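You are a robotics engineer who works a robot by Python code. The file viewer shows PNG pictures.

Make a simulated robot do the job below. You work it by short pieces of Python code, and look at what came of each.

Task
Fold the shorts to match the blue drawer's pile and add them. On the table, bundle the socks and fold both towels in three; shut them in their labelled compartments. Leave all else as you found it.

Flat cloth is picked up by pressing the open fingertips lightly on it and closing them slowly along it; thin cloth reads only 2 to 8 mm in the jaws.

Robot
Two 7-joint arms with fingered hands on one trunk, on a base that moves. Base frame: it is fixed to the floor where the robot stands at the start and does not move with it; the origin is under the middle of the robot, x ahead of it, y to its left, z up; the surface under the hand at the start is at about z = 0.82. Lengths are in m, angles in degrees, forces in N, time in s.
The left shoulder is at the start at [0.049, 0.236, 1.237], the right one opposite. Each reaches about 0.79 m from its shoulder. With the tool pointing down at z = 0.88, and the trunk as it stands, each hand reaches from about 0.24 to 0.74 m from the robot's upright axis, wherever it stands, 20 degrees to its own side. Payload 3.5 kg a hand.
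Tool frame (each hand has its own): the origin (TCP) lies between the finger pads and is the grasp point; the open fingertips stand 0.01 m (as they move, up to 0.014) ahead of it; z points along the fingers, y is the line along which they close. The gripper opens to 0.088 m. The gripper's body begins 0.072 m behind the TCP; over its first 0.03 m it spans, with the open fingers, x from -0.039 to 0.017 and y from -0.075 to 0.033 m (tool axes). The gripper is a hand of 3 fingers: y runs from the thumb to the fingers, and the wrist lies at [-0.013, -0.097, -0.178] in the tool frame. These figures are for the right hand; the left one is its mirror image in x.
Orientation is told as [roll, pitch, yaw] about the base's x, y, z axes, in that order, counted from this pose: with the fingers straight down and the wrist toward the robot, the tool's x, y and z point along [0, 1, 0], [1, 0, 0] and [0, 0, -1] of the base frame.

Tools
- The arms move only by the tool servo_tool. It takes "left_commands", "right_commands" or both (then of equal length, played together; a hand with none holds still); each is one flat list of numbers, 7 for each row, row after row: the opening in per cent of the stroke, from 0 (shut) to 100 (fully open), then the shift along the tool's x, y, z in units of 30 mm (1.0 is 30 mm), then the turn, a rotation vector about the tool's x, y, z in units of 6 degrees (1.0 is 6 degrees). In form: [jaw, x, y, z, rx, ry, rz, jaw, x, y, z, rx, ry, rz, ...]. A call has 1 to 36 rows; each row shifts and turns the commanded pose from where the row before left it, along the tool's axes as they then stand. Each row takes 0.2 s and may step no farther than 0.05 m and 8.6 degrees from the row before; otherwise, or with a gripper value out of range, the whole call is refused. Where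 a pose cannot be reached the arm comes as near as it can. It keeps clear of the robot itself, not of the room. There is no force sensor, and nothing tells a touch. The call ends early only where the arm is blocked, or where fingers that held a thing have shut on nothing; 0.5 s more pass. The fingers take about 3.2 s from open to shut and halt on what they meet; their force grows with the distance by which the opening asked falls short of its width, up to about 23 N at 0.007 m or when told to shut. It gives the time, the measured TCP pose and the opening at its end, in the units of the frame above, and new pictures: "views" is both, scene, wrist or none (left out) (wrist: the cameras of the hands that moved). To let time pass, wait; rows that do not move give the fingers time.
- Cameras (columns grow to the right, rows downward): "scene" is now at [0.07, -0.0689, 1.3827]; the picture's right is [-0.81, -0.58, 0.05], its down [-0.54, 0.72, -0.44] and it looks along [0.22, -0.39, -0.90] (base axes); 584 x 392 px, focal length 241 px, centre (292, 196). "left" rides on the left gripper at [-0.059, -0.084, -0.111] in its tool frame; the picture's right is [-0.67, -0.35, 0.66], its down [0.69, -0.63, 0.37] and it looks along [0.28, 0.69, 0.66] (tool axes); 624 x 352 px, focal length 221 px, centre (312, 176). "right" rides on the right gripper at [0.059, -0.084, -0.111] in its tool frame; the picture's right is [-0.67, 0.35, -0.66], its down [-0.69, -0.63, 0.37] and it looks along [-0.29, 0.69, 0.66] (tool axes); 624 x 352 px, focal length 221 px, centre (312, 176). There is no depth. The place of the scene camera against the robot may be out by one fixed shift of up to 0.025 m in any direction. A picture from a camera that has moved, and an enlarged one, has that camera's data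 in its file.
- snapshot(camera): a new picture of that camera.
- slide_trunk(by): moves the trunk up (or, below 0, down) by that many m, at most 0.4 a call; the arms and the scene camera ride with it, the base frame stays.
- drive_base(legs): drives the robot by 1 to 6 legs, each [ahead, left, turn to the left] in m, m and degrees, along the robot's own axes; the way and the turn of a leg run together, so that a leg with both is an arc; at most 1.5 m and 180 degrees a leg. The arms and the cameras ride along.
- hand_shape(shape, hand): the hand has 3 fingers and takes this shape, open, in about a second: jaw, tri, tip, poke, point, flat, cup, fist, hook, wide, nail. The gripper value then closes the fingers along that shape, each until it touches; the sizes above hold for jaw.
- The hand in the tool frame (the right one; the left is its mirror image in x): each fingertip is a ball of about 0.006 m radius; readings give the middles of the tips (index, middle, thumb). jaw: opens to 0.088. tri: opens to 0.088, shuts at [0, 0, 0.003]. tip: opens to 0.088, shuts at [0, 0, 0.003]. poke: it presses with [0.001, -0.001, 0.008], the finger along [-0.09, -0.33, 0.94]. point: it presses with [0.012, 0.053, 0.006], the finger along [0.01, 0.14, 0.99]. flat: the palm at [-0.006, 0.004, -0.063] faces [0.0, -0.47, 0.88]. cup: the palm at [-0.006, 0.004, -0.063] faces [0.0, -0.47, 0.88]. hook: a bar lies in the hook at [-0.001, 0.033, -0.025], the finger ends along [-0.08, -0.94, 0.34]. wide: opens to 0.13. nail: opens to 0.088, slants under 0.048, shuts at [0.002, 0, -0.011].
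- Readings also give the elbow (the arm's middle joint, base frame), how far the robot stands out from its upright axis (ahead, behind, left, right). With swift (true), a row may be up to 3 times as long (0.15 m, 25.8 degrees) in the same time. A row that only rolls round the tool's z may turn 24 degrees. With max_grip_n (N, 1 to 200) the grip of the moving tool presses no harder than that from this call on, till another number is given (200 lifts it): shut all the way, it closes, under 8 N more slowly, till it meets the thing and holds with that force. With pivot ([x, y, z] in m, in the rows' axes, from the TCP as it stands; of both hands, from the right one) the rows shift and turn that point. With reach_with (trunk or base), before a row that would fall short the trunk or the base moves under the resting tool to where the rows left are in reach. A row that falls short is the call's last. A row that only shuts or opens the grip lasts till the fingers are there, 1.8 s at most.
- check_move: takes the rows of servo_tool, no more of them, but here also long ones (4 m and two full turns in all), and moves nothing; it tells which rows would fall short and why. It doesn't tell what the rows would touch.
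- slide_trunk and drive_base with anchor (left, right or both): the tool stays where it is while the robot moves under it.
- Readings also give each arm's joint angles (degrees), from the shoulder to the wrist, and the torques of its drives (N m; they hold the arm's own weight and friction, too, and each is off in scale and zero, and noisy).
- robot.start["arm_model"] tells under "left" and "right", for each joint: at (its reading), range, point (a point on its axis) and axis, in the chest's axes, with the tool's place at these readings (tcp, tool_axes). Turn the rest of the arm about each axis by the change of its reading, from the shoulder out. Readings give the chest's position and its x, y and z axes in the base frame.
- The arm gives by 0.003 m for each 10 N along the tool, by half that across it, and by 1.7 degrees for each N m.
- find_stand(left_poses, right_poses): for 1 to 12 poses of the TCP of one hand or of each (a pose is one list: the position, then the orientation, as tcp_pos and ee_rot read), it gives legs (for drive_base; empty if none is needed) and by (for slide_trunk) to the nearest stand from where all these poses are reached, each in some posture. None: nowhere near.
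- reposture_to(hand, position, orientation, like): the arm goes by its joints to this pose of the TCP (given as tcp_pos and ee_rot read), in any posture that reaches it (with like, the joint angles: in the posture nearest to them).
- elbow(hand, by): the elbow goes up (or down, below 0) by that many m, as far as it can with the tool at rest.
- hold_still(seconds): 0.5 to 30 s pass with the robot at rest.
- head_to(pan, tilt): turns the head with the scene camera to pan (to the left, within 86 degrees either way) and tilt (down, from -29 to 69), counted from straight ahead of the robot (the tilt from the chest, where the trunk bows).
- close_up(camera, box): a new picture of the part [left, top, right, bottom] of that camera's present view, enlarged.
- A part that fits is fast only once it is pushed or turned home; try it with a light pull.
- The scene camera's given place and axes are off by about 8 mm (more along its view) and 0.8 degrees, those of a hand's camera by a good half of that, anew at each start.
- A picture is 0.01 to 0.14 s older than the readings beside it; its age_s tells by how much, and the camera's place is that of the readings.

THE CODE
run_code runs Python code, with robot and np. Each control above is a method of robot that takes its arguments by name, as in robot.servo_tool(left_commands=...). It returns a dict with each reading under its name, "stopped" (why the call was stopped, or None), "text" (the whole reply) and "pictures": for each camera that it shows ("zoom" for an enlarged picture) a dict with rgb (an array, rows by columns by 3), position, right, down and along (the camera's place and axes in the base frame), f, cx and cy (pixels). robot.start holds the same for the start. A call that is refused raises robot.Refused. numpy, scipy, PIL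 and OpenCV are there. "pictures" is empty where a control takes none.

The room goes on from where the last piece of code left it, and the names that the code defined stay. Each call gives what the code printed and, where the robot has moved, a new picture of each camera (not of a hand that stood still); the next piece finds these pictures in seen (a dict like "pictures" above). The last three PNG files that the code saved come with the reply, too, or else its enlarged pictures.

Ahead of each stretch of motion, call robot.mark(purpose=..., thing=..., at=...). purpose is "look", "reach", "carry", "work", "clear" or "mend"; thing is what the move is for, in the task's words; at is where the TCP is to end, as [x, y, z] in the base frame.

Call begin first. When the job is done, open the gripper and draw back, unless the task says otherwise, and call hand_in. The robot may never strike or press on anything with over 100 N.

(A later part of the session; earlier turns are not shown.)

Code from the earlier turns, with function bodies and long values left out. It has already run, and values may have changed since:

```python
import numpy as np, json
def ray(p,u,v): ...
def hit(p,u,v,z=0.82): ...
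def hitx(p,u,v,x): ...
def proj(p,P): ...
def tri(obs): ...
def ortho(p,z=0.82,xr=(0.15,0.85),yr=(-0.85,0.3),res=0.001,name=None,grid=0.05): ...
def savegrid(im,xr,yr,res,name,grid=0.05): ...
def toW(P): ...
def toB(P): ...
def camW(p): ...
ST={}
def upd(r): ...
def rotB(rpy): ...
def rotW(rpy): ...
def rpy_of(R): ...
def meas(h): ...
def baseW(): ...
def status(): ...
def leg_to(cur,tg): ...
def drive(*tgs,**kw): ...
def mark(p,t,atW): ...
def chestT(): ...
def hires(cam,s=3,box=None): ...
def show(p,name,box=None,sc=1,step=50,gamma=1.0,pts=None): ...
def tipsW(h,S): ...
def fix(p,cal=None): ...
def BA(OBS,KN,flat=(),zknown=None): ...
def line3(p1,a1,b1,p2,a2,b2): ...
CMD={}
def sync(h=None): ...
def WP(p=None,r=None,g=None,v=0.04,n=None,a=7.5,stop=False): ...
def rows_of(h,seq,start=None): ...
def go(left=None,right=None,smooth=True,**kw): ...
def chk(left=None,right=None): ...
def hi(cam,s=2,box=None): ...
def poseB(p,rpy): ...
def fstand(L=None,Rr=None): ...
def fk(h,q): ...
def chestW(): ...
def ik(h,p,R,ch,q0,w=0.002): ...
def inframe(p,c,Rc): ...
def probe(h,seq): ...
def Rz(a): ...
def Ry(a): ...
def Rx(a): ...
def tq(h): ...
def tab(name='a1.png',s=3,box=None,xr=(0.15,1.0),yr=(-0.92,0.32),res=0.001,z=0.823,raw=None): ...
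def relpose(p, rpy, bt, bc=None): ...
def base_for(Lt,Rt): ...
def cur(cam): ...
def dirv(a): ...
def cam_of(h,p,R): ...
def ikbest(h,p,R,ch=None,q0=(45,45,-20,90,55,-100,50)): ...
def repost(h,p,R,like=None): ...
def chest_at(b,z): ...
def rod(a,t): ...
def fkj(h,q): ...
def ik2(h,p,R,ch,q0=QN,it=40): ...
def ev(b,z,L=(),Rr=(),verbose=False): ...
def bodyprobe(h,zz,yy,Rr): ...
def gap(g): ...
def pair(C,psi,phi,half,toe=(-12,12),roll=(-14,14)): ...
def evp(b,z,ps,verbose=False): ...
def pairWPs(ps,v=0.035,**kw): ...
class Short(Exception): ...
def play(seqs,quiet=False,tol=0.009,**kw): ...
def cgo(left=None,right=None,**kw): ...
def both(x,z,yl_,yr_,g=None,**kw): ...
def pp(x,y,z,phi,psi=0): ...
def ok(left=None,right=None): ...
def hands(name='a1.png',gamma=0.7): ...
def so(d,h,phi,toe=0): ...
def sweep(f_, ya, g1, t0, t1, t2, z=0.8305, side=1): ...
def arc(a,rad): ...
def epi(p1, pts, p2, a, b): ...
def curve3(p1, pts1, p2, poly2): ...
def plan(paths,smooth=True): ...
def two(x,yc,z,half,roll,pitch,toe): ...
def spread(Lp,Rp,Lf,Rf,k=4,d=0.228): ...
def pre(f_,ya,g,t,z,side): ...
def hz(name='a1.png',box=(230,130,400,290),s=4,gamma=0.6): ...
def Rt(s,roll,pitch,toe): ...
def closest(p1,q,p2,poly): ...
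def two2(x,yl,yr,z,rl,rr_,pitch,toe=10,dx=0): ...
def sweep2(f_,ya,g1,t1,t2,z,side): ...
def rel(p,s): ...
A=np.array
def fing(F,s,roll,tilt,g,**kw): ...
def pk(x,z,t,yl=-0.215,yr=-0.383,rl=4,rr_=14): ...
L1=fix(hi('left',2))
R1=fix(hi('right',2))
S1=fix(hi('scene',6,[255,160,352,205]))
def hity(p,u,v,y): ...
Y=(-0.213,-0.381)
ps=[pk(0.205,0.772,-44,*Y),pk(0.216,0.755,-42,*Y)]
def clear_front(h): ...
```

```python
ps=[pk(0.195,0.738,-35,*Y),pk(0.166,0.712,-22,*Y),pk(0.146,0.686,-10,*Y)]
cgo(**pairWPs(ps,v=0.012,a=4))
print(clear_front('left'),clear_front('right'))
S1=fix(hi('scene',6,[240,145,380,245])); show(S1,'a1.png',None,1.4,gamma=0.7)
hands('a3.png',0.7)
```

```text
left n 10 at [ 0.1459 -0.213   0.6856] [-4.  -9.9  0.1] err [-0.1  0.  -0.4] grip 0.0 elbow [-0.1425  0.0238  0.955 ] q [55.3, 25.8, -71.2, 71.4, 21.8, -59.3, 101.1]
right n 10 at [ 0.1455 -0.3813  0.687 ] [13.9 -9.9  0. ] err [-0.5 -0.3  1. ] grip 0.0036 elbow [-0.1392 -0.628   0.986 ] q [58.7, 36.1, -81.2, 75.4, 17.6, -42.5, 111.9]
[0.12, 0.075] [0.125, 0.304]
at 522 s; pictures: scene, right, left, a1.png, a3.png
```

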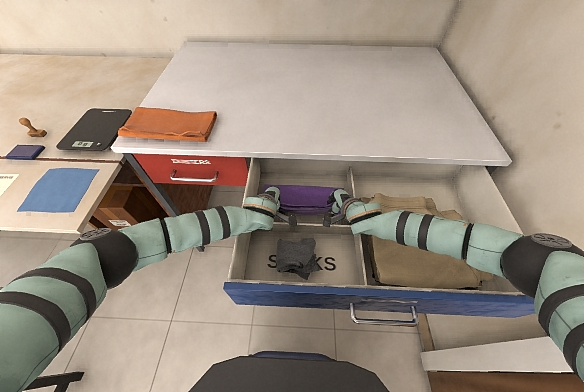

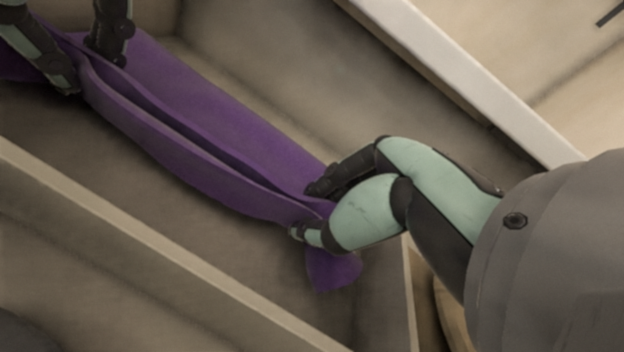

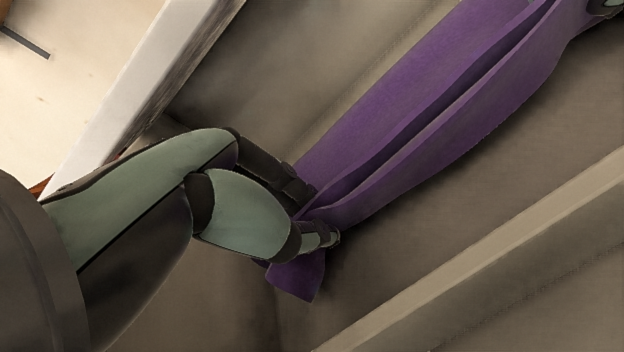

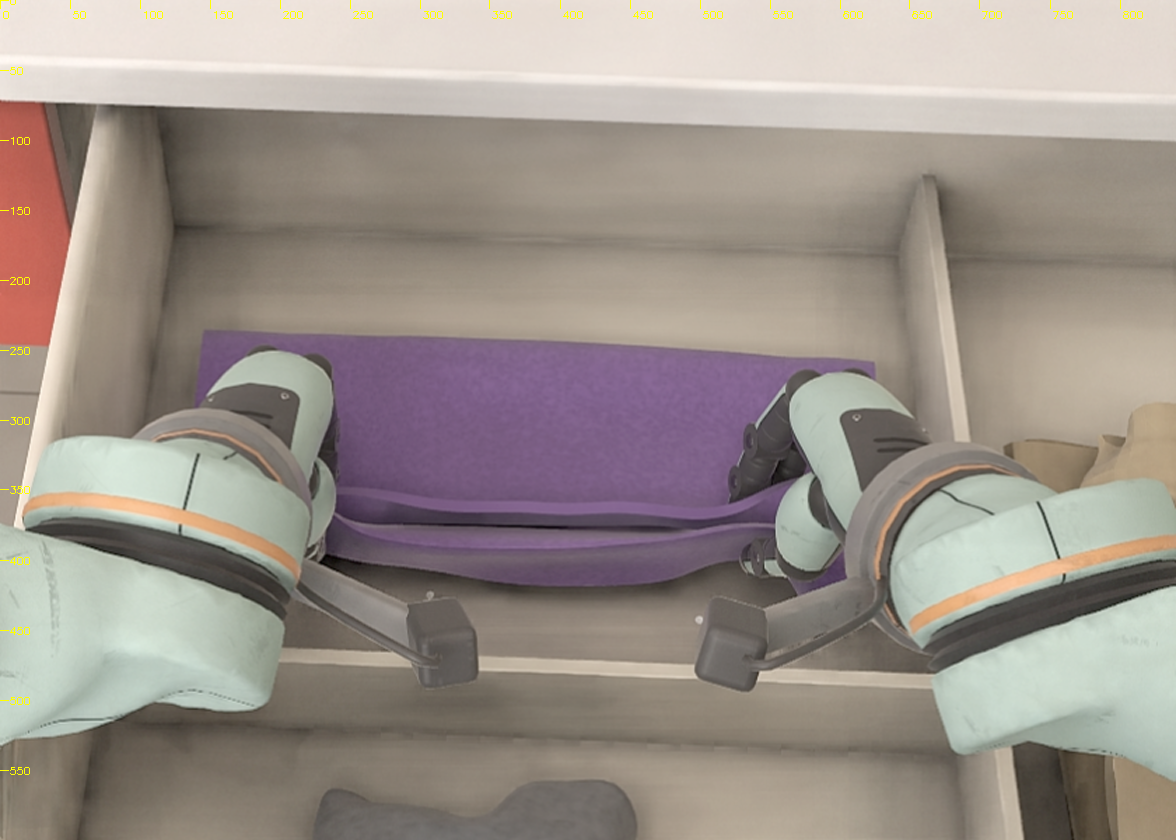

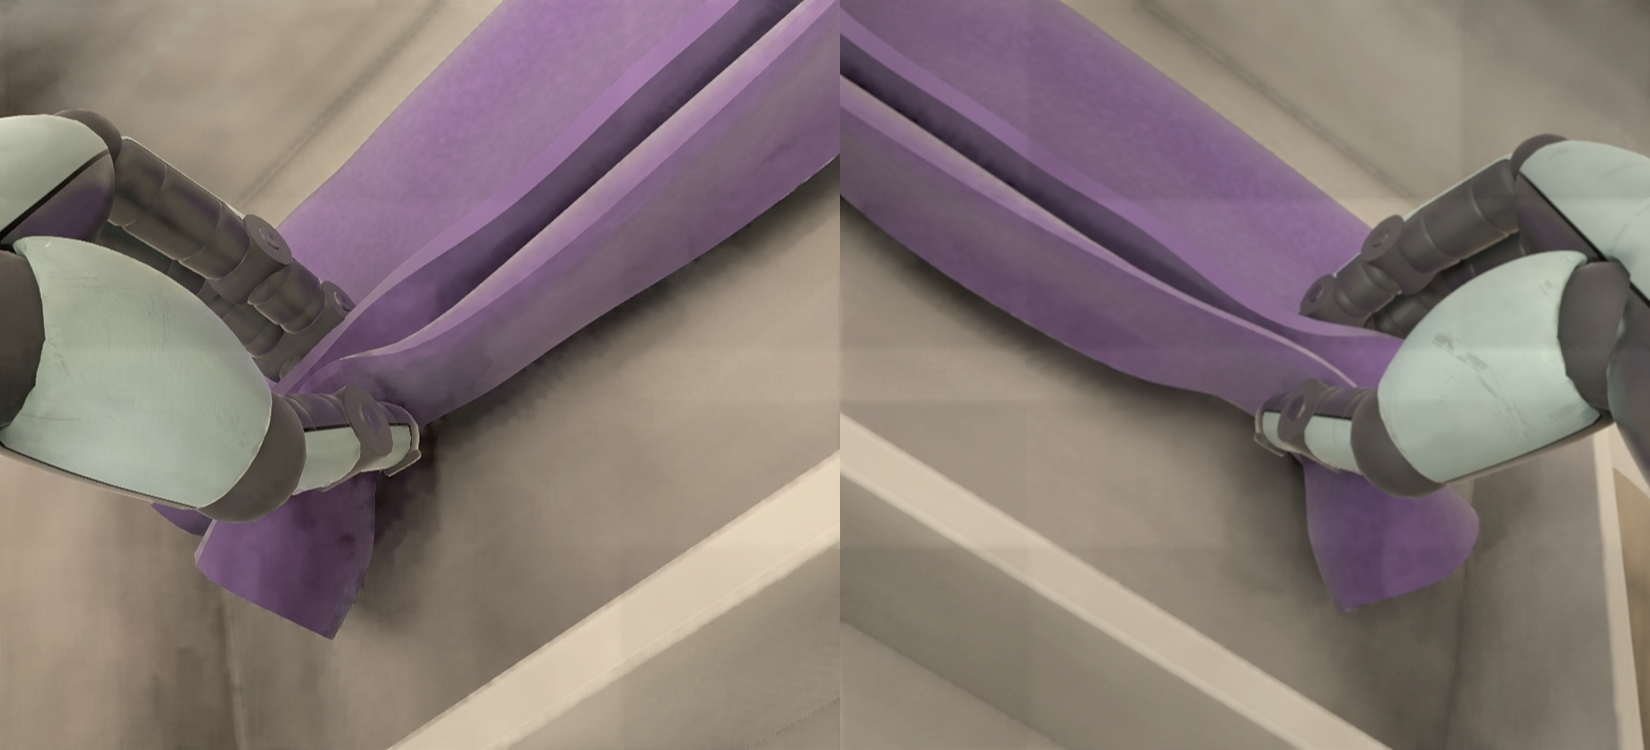

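```python
mark('clear','purple towel',(0.12,-0.381,0.80))
def relD(x,z,Y,t=-10):
    out={}
    for h,s,y,ro in (('left',1,Y[0],4),('right',-1,Y[1],14)):
        out[h]=[WP((x-0.013,y,z+0.005),Rt(s,ro,t+2,0),40,n=8,stop=True),WP((x-0.022,y,z+0.03),Rt(s,ro,t+2,0),44,v=0.01),WP((x-0.035,y+s*0.004,z+0.115),Rt(s,ro,t-10,0),55,v=0.03)]
    return out
cgo(**relD(0.146,0.686,Y))
S1=fix(hi('scene',6,[240,145,380,245])); show(S1,'a1.png',None,1.4,gamma=0.7)
hands('a3.png',0.7)
```

```text
left n 14 at [ 0.1107 -0.2092  0.8011] [ -4.  -19.7   0. ] err [-0.3 -0.2  0.1] grip 0.0475 elbow [-0.1546  0.0785  0.969 ] q [52.5, 36.3, -64.9, 102.4, 22.2, -82.8, 108.4]
right n 14 at [ 0.1108 -0.3855  0.8025] [ 14.1 -20.2  -0.1] err [-0.2 -0.5  1.5] grip 0.047 elbow [-0.1576 -0.6892  1.017 ] q [57.2, 49.4, -74.5, 106.0, 16.1, -64.0, 119.2]
at 526 s; pictures: scene, right, left, a1.png, a3.png
```

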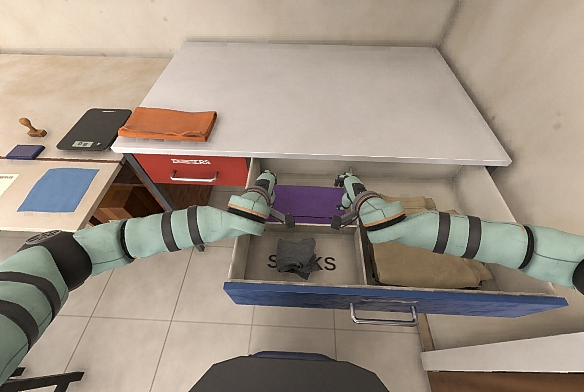

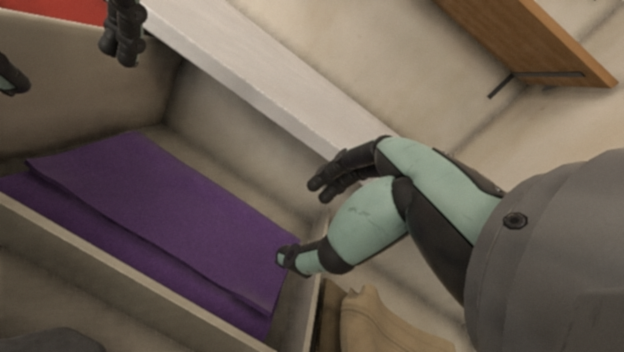

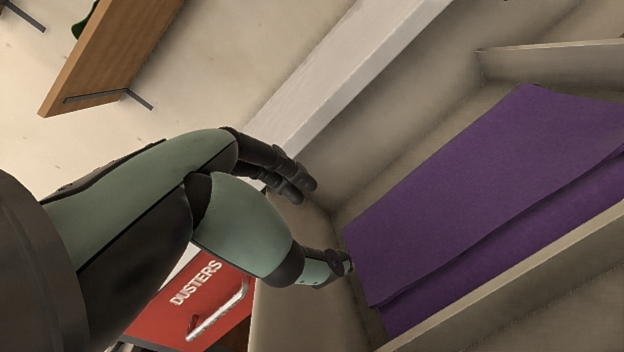

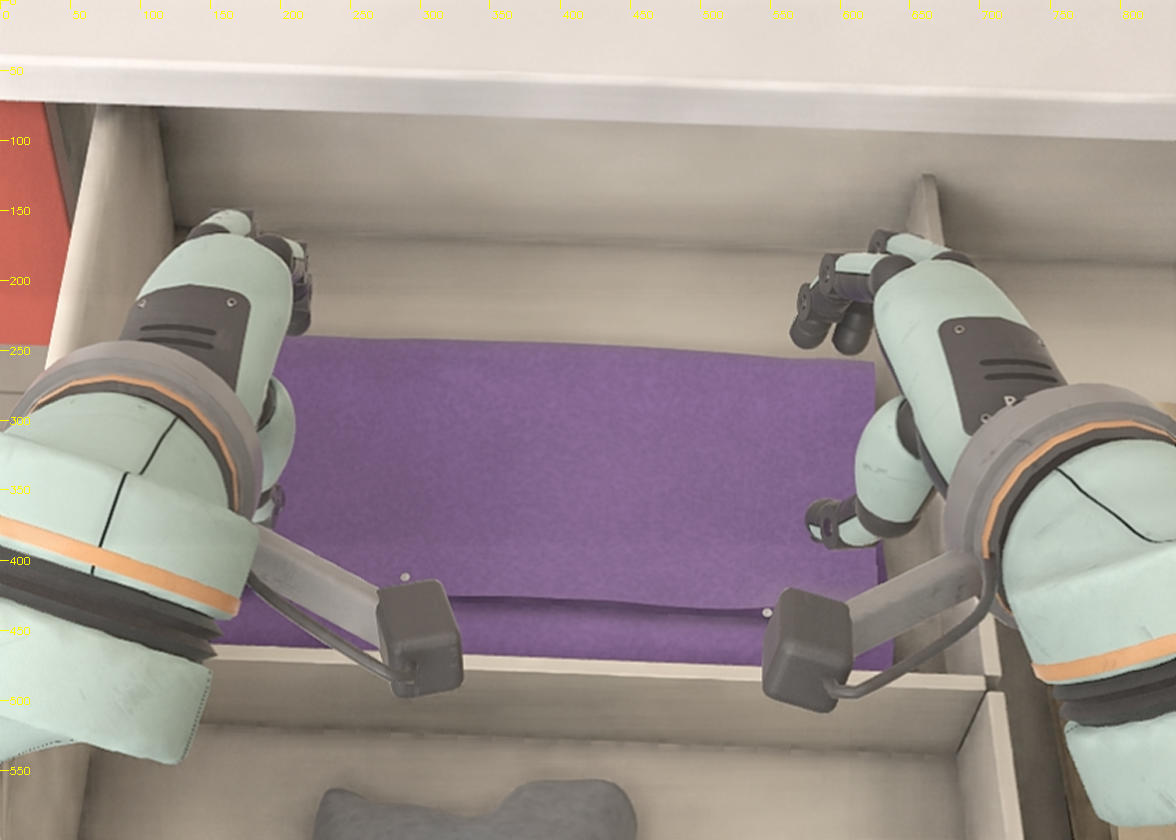

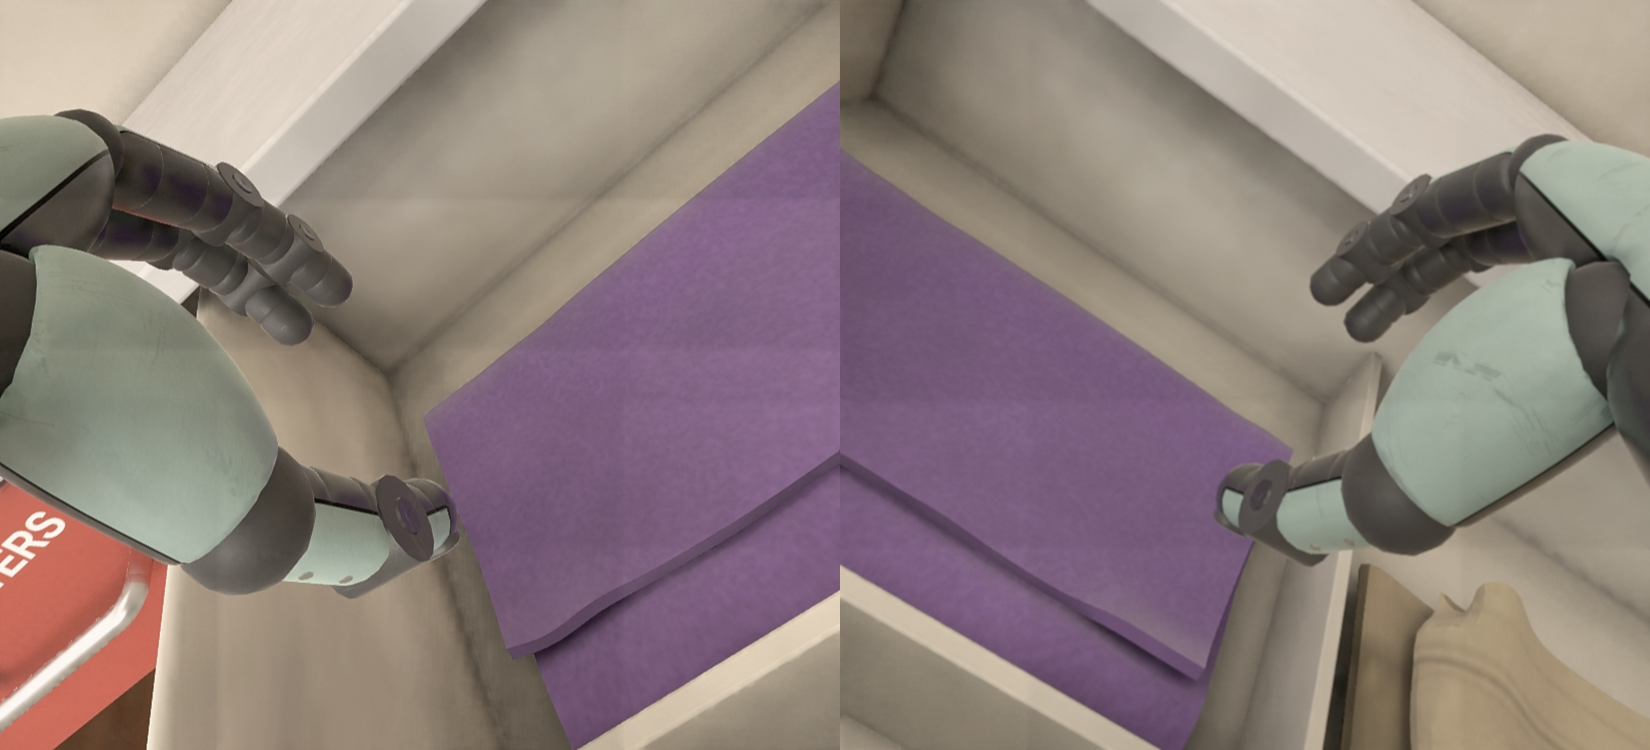

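```python
print('far fold',[np.round(hit(S1,*q,0.67),3) for q in [(210,240),(620,259)]],'top edge',[np.round(hit(S1,*q,0.675),3) for q in [(340,425),(530,434)]])
p=cur('scene'); show(p,'a1.png',[0,250,200,392],5,step=20)
for z in (0,0.2,0.45): print(z,hit(p,80,373,z),hit(p,25,297,z))
print(ST['left_elbow'],toW(ST['left_elbow']))
```

```text
far fold [array([ 0.241, -0.2  ,  0.67 ]), array([ 0.237, -0.432,  0.67 ])] top edge [array([ 0.119, -0.277,  0.675]), array([ 0.118, -0.375,  0.675])]
0 [-0.319   0.6472  0.    ] [-0.0226  1.1033  0.    ]
0.2 [-0.3109  0.5067  0.2   ] [-0.0595  0.8935  0.2   ]
0.45 [-0.3007  0.3312  0.45  ] [-0.1057  0.6313  0.45  ]
[-0.128, 0.117, 0.969] [-0.1546  0.0785  0.969 ]
at 526 s; pictures: a1.png
```

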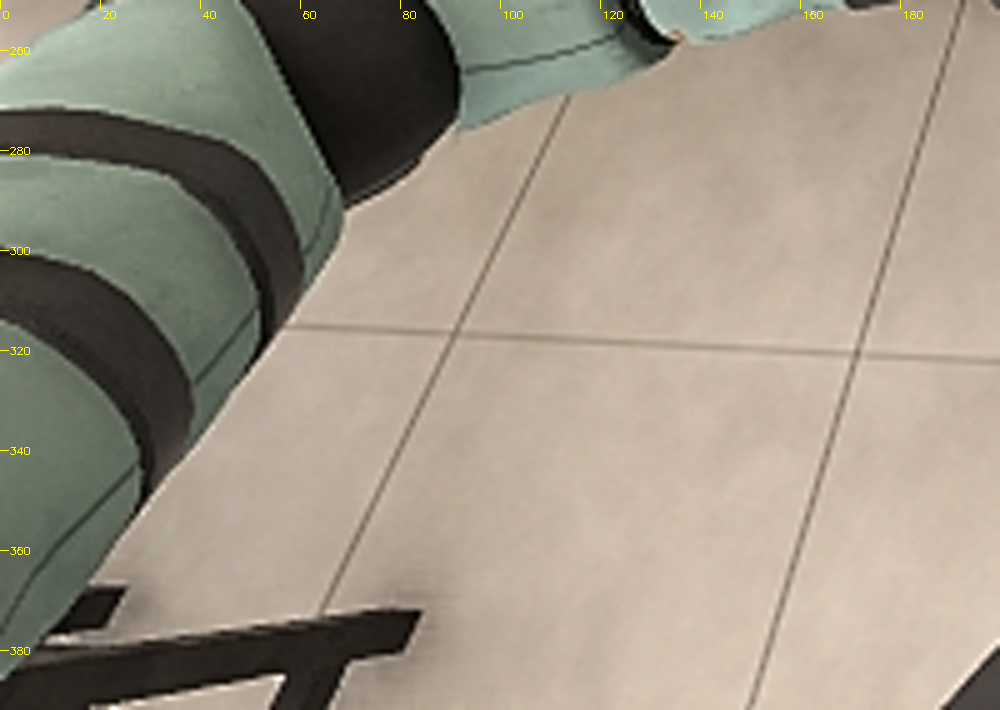

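```python
def span(Fx,Fz,y,s,roll,T=(0.227,0.812),**kw):
    d=np.hypot(Fx-T[0],Fz-T[1]); tilt=-np.degrees(np.arctan2(Fz-T[1],Fx-T[0])); g=min(100,max(0,(d/2-gap(0))/(gap(100)-gap(0))*100))
    return fing((Fx,y,Fz),s,roll,tilt,g,**kw)
bt=A([-0.41,0.10,0.0])
wl=span(0.323,0.8365,0.218,1,4); wr=span(0.314,0.8375,0.05,-1,12); print(wl['p'],wl['g'],rpy_of(wl['r']),wr['p'],wr['g'])
print(ev(bt,1.141,[(wl['p'],wl['r'])],[(wr['p'],wr['r'])],True))
pl_,Rl2=relpose(wl['p']+[-0.035,0,0.07],wl['r'],bt); pr_,Rr2=relpose(wr['p']+[-0.03,0,0.07],wr['r'],bt); print(pl_,pr_)
mark('reach','orange towel',wr['p'])
cgo(left=[WP((0.14,-0.19,0.87),None,75),WP(pl_,Rl2,wl['g'])],right=[WP((0.14,-0.36,0.87),None,70),WP(pr_,Rr2,wr['g'])])
r=drive(bt); gl,gr=CMD['left'][2],CMD['right'][2]; sync(); status()
S1=fix(hi('scene',6,[225,95,345,175])); show(S1,'a1.png',None,1.5,gamma=0.9)
ortho(S1,0.836,(0.18,0.47),(-0.05,0.32),0.0005,'a2.png');
```

```text
[0.2745 0.2181 0.8262] 97.81476166493958 [ -4.     -14.3168   0.    ] [0.2699 0.0496 0.8266] 88.250090247238
left [ 53.  20. -30.  70.  28. -65.  60.] 43.5 elbow [-0.1087  0.3904  0.9502]
right [ 53.  15. -30.  69.  24. -59.  63.] 37.8 elbow [-0.1103 -0.1577  0.9437]
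37.81422108812982
[ 0.2088 -0.1587  0.8962] [ 0.2095 -0.3272  0.8966]
left n 5 at [ 0.2083 -0.1582  0.8961] [ -4.1 -14.4  -0.1] err [-0.5  0.5 -0.1] grip 0.0867 elbow [-0.1154  0.0905  1.049 ] q [67.2, 43.1, -57.9, 90.1, 47.0, -73.2, 88.6]
right n 5 at [ 0.2092 -0.3267  0.8976] [ 11.8 -16.4   0.2] err [-0.3  0.5  1. ] grip 0.0766 elbow [-0.0901 -0.6144  1.082 ] q [77.8, 39.2, -73.1, 86.6, 43.7, -63.4, 103.3]
t 531.0 stopped None baseW [-0.4111  0.0981  0.1   ] chestW [-0.3935  0.0982  1.1415] trunk [-0.219, 0.236] out [0.71, 0.26, 0.44, 0.4]
left [0.2386 0.2202 0.8959] [ -4.1 -14.4   0.1] grip 0.0867 elbow [-0.085   0.4673  1.049 ] q [67.2, 43.1, -57.9, 90.1, 47.0, -73.1, 88.5]
right [0.24   0.0512 0.8971] [ 11.7 -16.4   0.3] grip 0.0766 elbow [-0.0597 -0.2376  1.082 ] q [77.7, 39.3, -73.1, 86.6, 43.6, -63.3, 103.2]
at 531 s; pictures: scene, right, left, a1.png, a2.png
```

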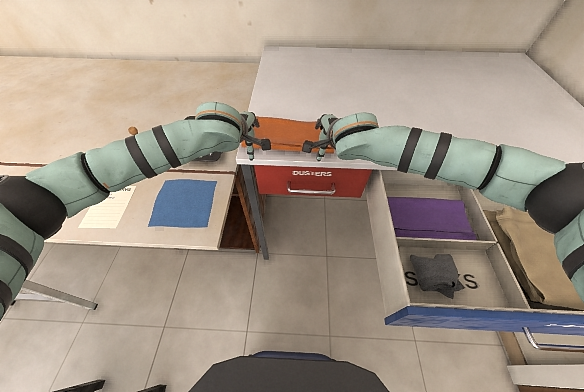

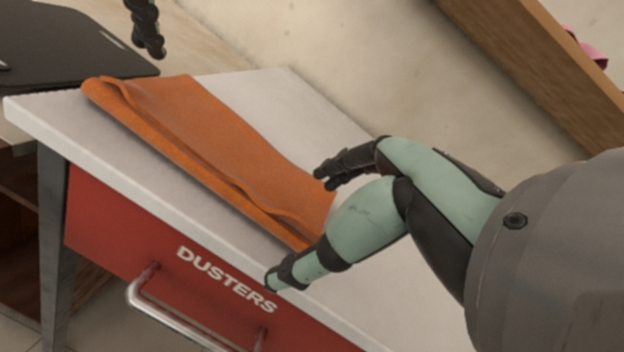

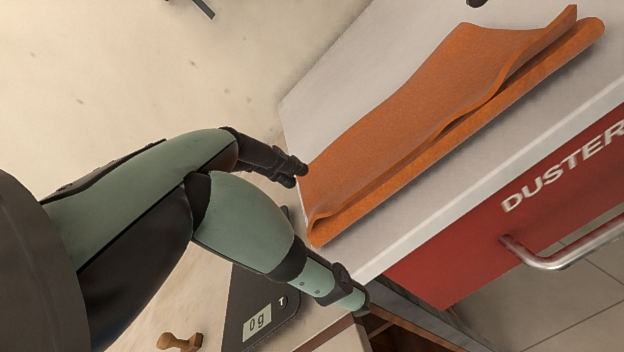

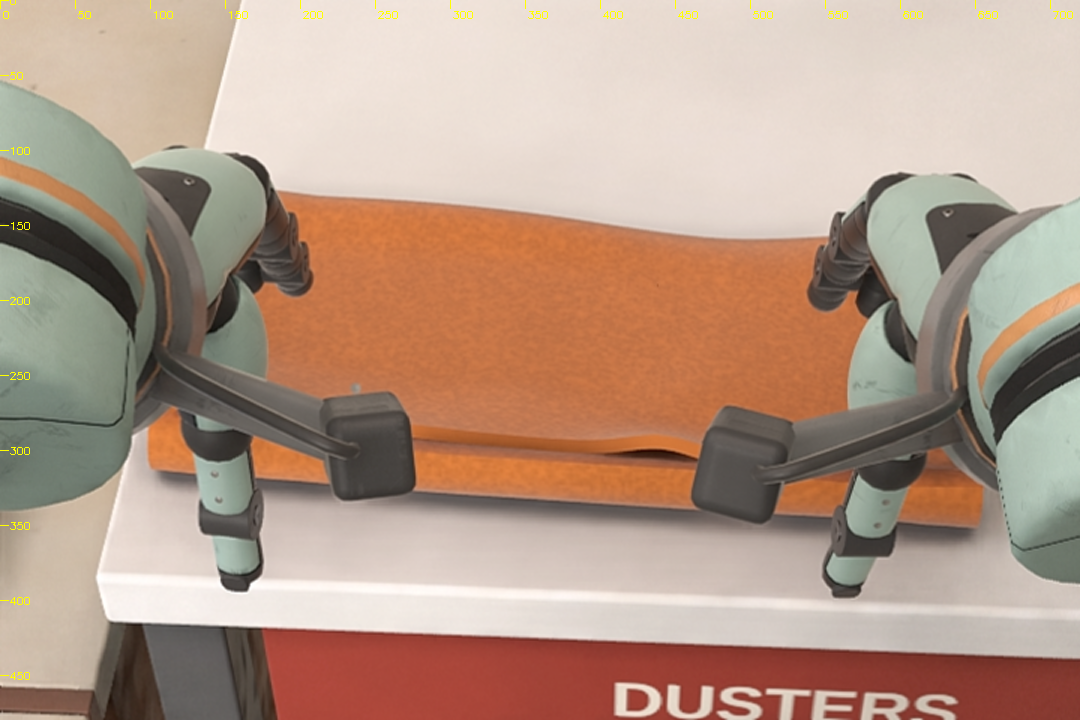

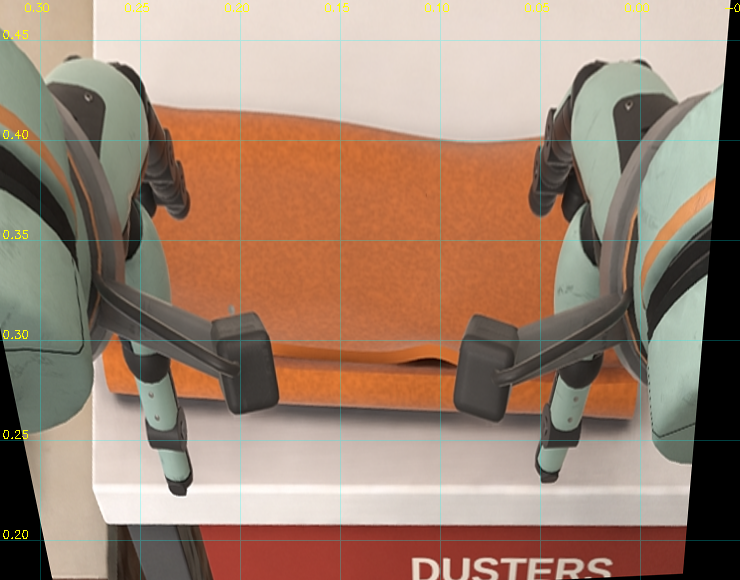

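```python
yl,yr=0.218,0.05
cgo(left=[fing((0.321,yl,0.858),1,4,-14.3,97.8,v=0.025),span(0.323,0.836,yl,1,4,v=0.01,stop=True)],right=[fing((0.312,yr,0.858),-1,12,-16.3,88.3,v=0.025),span(0.314,0.837,yr,-1,12,v=0.01,stop=True)])
print(np.round(tipsW('left',ST),4),np.round(tipsW('right',ST),4))
mark('work','orange towel',(0.235,yr,0.827))
go(left=[span(0.295,0.836,yl,1,4,n=6),span(0.272,0.836,yl,1,4,n=5),span(0.256,0.836,yl,1,4,n=4)],right=[span(0.289,0.837,yr,-1,12,n=6),span(0.269,0.837,yr,-1,12,n=5),span(0.255,0.837,yr,-1,12,n=4)],smooth=False)
print(np.round(tipsW('left',ST),4),np.round(tipsW('right',ST),4))
S1=fix(hi('scene',6,[235,105,345,185])); show(S1,'a1.png',None,1.6,gamma=0.9)
hands('a3.png',0.9)
```

```text
left n 6 at [0.2739 0.2171 0.8276] [ -4.1 -14.4  -0. ] err [-0.6 -1.   1.7] grip 0.0867 elbow [-0.0806  0.4291  1.022 ] q [65.7, 34.6, -60.5, 71.6, 38.1, -58.1, 82.0]
right n 6 at [0.2687 0.0488 0.8273] [ 12.2 -16.1  -0.1] err [-1.2 -0.8  0.9] grip 0.0769 elbow [-0.0612 -0.2058  1.045 ] q [73.3, 31.2, -74.3, 69.5, 35.1, -50.0, 98.4]
[[0.3211 0.212  0.8371]
 [0.3221 0.2276 0.8356]
 [0.2257 0.2176 0.8143]] [[0.313  0.0553 0.8378]
 [0.3146 0.0406 0.8367]
 [0.2255 0.0495 0.8125]]
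left n 15 at [0.2398 0.2167 0.8282] [ -4.1 -39.7   0.1] err [-0.4 -1.5  2.7] grip 0.0206 elbow [-0.1356  0.4553  0.957 ] q [49.1, 35.0, -56.9, 86.1, -10.4, -58.2, 107.2]
right n 15 at [0.2389 0.0491 0.8275] [ 12.4 -41.9  -0.1] err [-0.8 -0.5  1.5] grip 0.0202 elbow [-0.1039 -0.2279  0.977 ] q [58.0, 31.0, -70.0, 80.7, -14.3, -58.4, 125.0]
[[0.2537 0.2103 0.8362]
 [0.2542 0.2257 0.8365]
 [0.2367 0.2158 0.8271]] [[0.2515 0.0547 0.8358]
 [0.2554 0.0411 0.8361]
 [0.233  0.0501 0.822 ]]
at 537 s; pictures: scene, right, left, a1.png, a3.png
```

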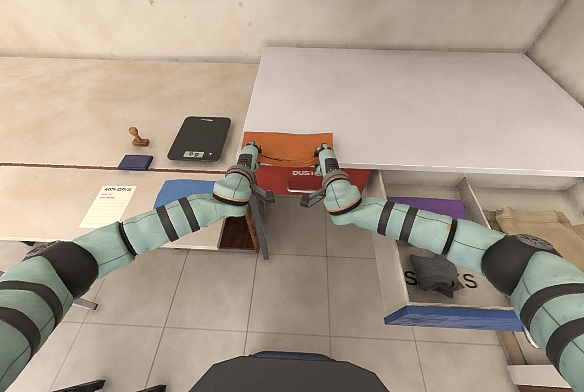

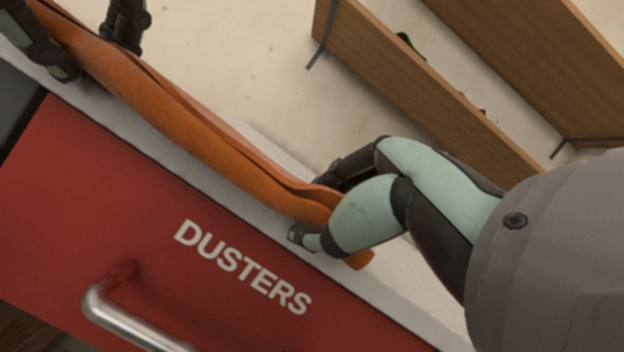

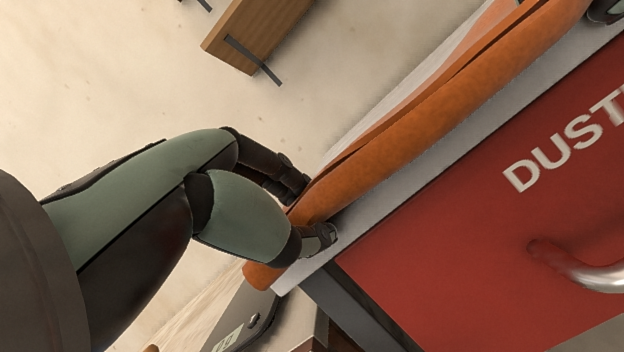

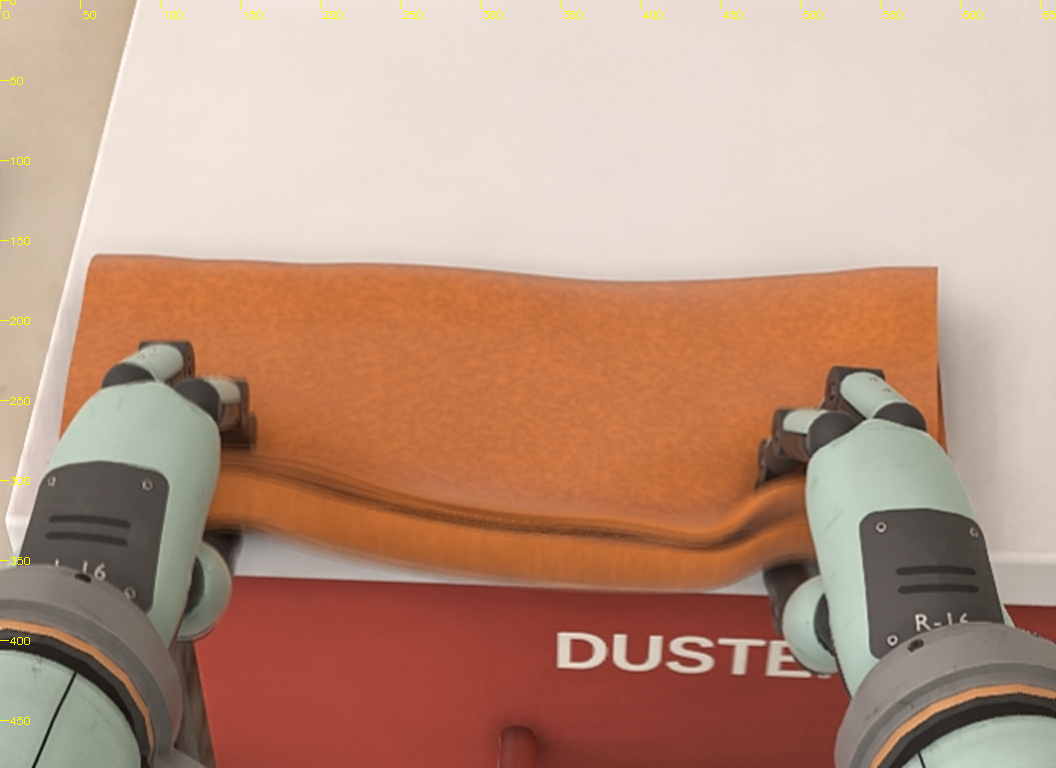

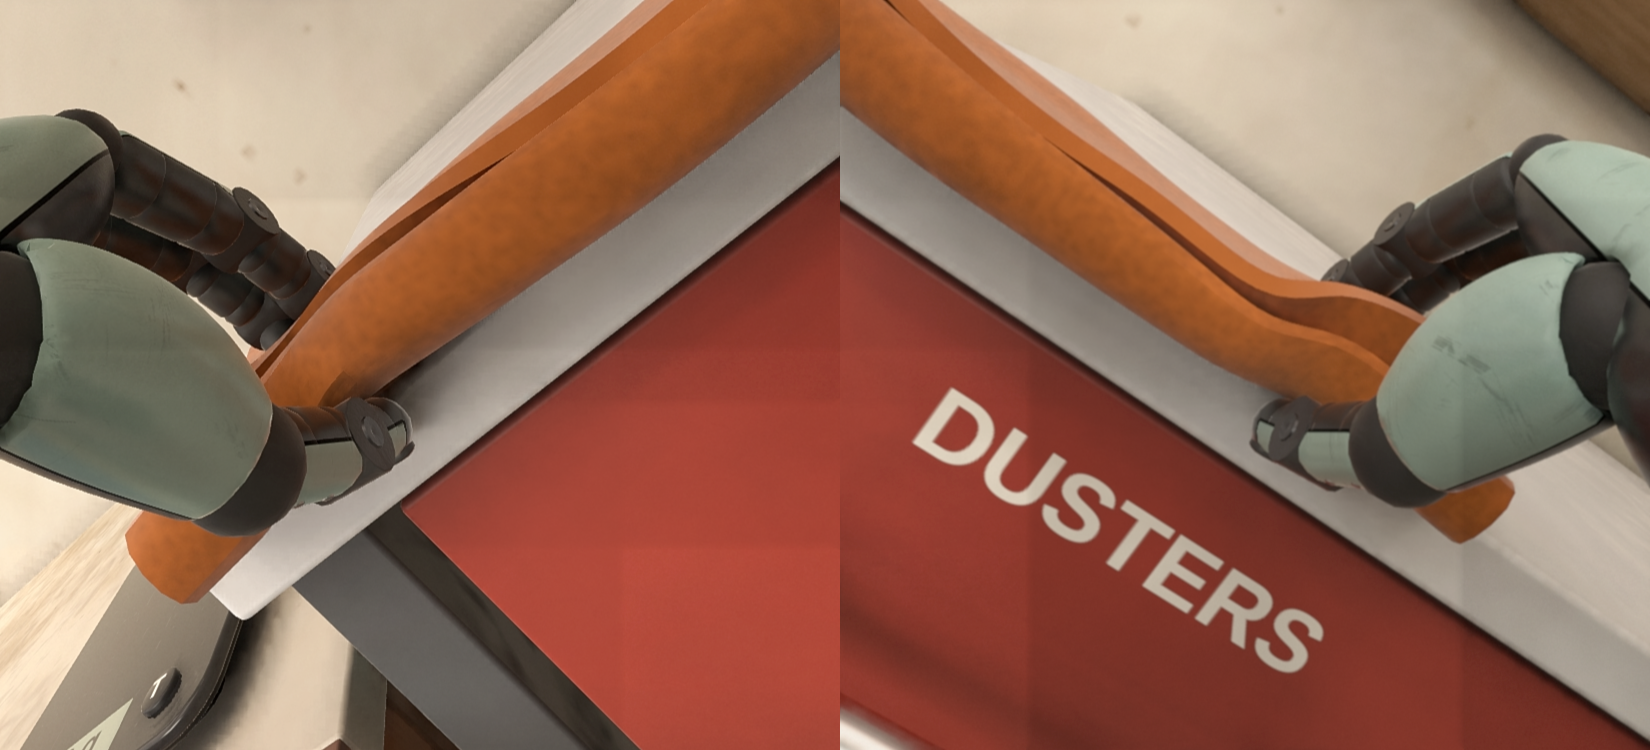

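```python
go(left=[fing((0.240,yl,0.837),1,4,-52,14,n=4),fing((0.2345,yl,0.836),1,4,-54,0,n=3),WP(n=2)],
   right=[fing((0.240,yr,0.838),-1,12,-52,14,n=4),fing((0.2345,yr,0.836),-1,12,-54,0,n=3),WP(n=2)],smooth=False)
print(np.round(tipsW('left',ST),4),np.round(tipsW('right',ST),4))
S1=fix(hi('scene',6,[235,105,345,185])); show(S1,'a1.png',None,1.6,gamma=0.9)
hands('a3.png',0.9)
```

```text
left n 9 at [0.2286 0.217  0.832 ] [ -4.2 -53.9   0.1] err [-0.4 -1.1  0.1] grip 0.0095 elbow [-0.1573  0.4514  0.932 ] q [43.7, 32.8, -57.2, 84.5, -36.6, -59.6, 123.1]
right n 9 at [0.2291 0.0486 0.8323] [ 12.3 -54.1   0. ] err [ 0.  -1.   0.4] grip 0.0103 elbow [-0.1211 -0.2256  0.953 ] q [53.1, 29.1, -69.6, 79.1, -34.4, -62.6, 136.0]
[[0.239  0.2115 0.8399]
 [0.2371 0.2259 0.8394]
 [0.2257 0.2159 0.8281]] [[0.2356 0.0607 0.8401]
 [0.2411 0.0404 0.84  ]
 [0.2254 0.0509 0.8283]]
at 539 s; pictures: scene, right, left, a1.png, a3.png
```

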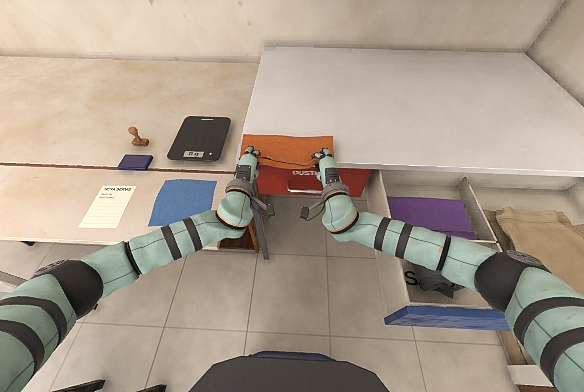

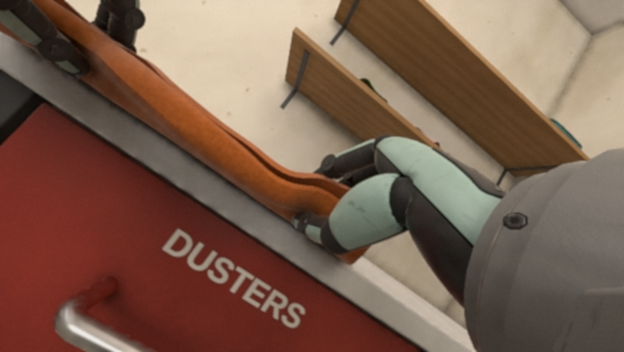

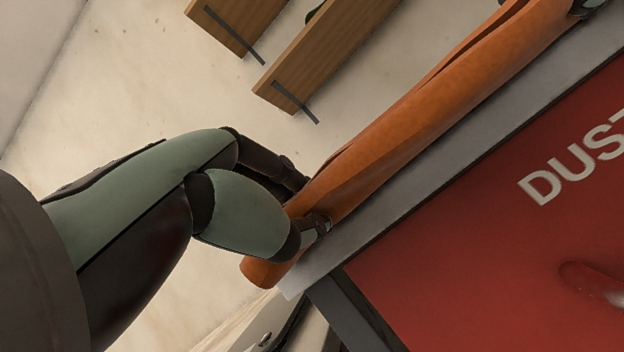

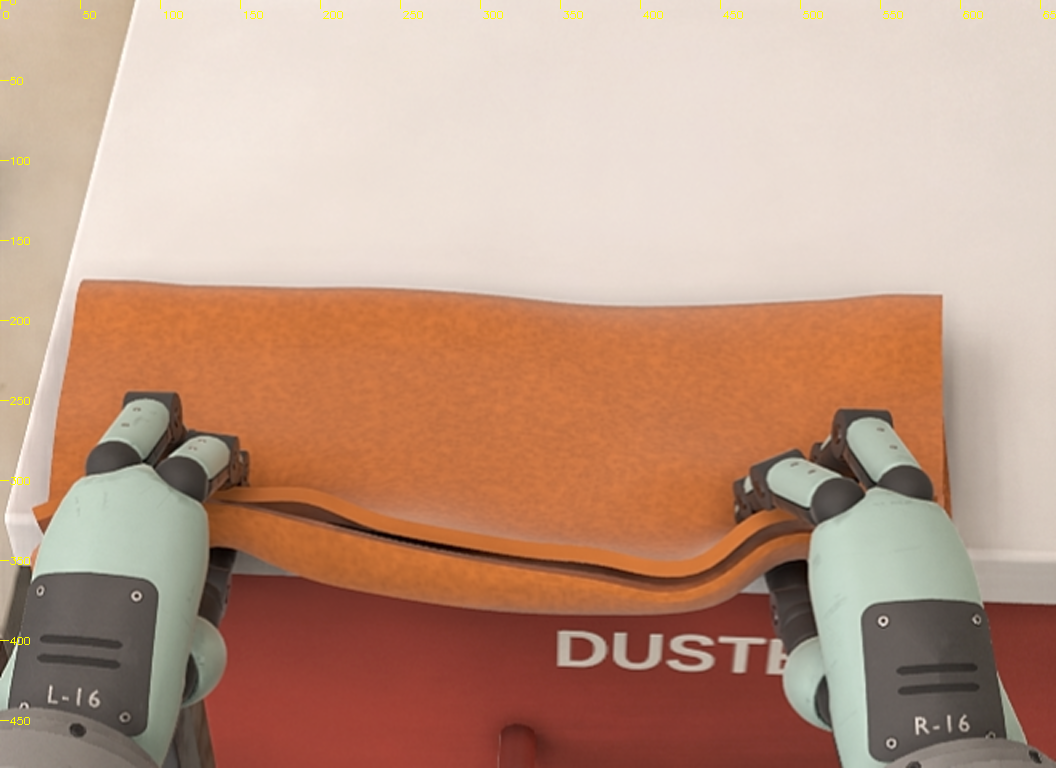

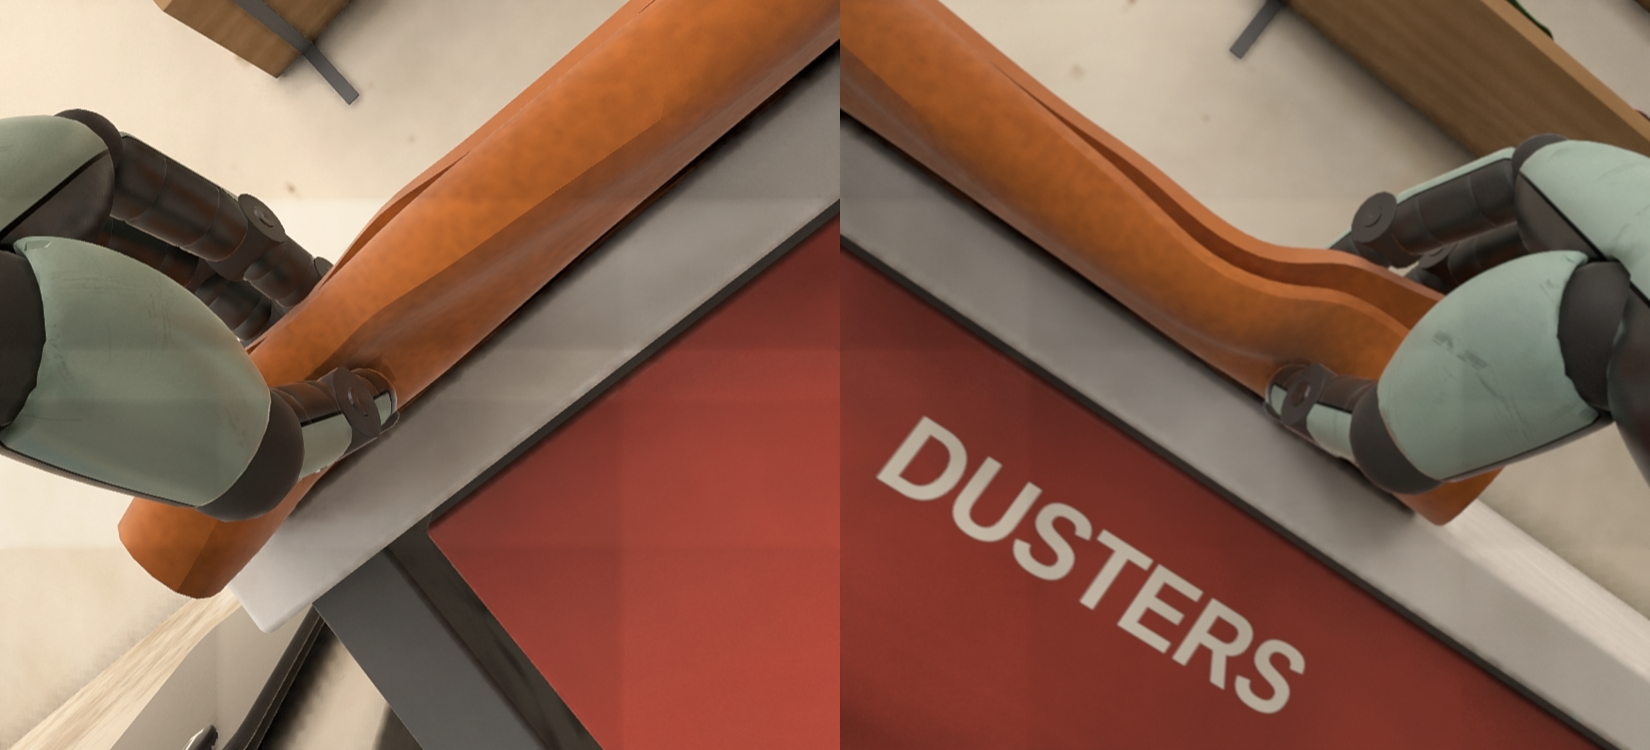

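```python
def pk2(x,z,t,yl): return pk(x,z,t,yl,yl-0.1675,4,12)
mark('carry','orange towel',(0.14,-0.381,0.70))
cgo(**pairWPs([pk2(0.205,0.87,-54,0.2175),pk2(0.178,0.915,-53,0.205),pk2(0.175,0.935,-50,0.168)],v=0.018,a=5))
r=drive(A([-0.44,-0.28,0.0])); sync(); status()
for h in CMD: CMD[h]=(CMD[h][0],CMD[h][1],0)
L1=fix(hi('left',2)); R1=fix(hi('right',2))
show(L1,'a1.png',[400,100,1248,704],1.0,gamma=0.9); show(R1,'a2.png',[0,100,848,704],1.0,gamma=0.9)
S1=fix(hi('scene',6,[240,105,380,245])); show(S1,'a3.png',None,1.1,gamma=0.8)
```

```text
left n 9 at [0.1747 0.1662 0.9353] [ -4.  -50.3  -0. ] err [-0.3 -1.8  0.3] grip 0.009 elbow [-0.1493  0.4484  0.938 ] q [45.1, 32.4, -51.6, 109.7, -10.6, -78.8, 101.4]
right n 9 at [ 0.1747 -0.0006  0.9353] [ 12.1 -50.1   0.1] err [-0.3 -1.1  0.3] grip 0.0092 elbow [-0.1386 -0.3124  0.996 ] q [51.6, 47.5, -61.6, 113.0, -9.3, -71.9, 118.3]
t 544.2 stopped None baseW [-0.4432 -0.2807  0.3   ] chestW [-0.4232 -0.2835  1.141 ] trunk [-0.218, 0.236] out [0.61, 0.26, 0.42, 0.48]
left [ 0.1457 -0.2133  0.9353] [ -3.7 -50.2  -0.2] grip 0.009 elbow [-0.1782  0.0699  0.938 ] q [45.1, 32.4, -51.6, 109.7, -10.5, -78.9, 101.2]
right [ 0.146  -0.38    0.9352] [ 12.2 -50.1   0.1] grip 0.0092 elbow [-0.1675 -0.6909  0.996 ] q [51.6, 47.5, -61.6, 113.0, -9.3, -71.9, 118.3]
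at 544 s; pictures: scene, right, left, a1.png, a2.png, a3.png
```

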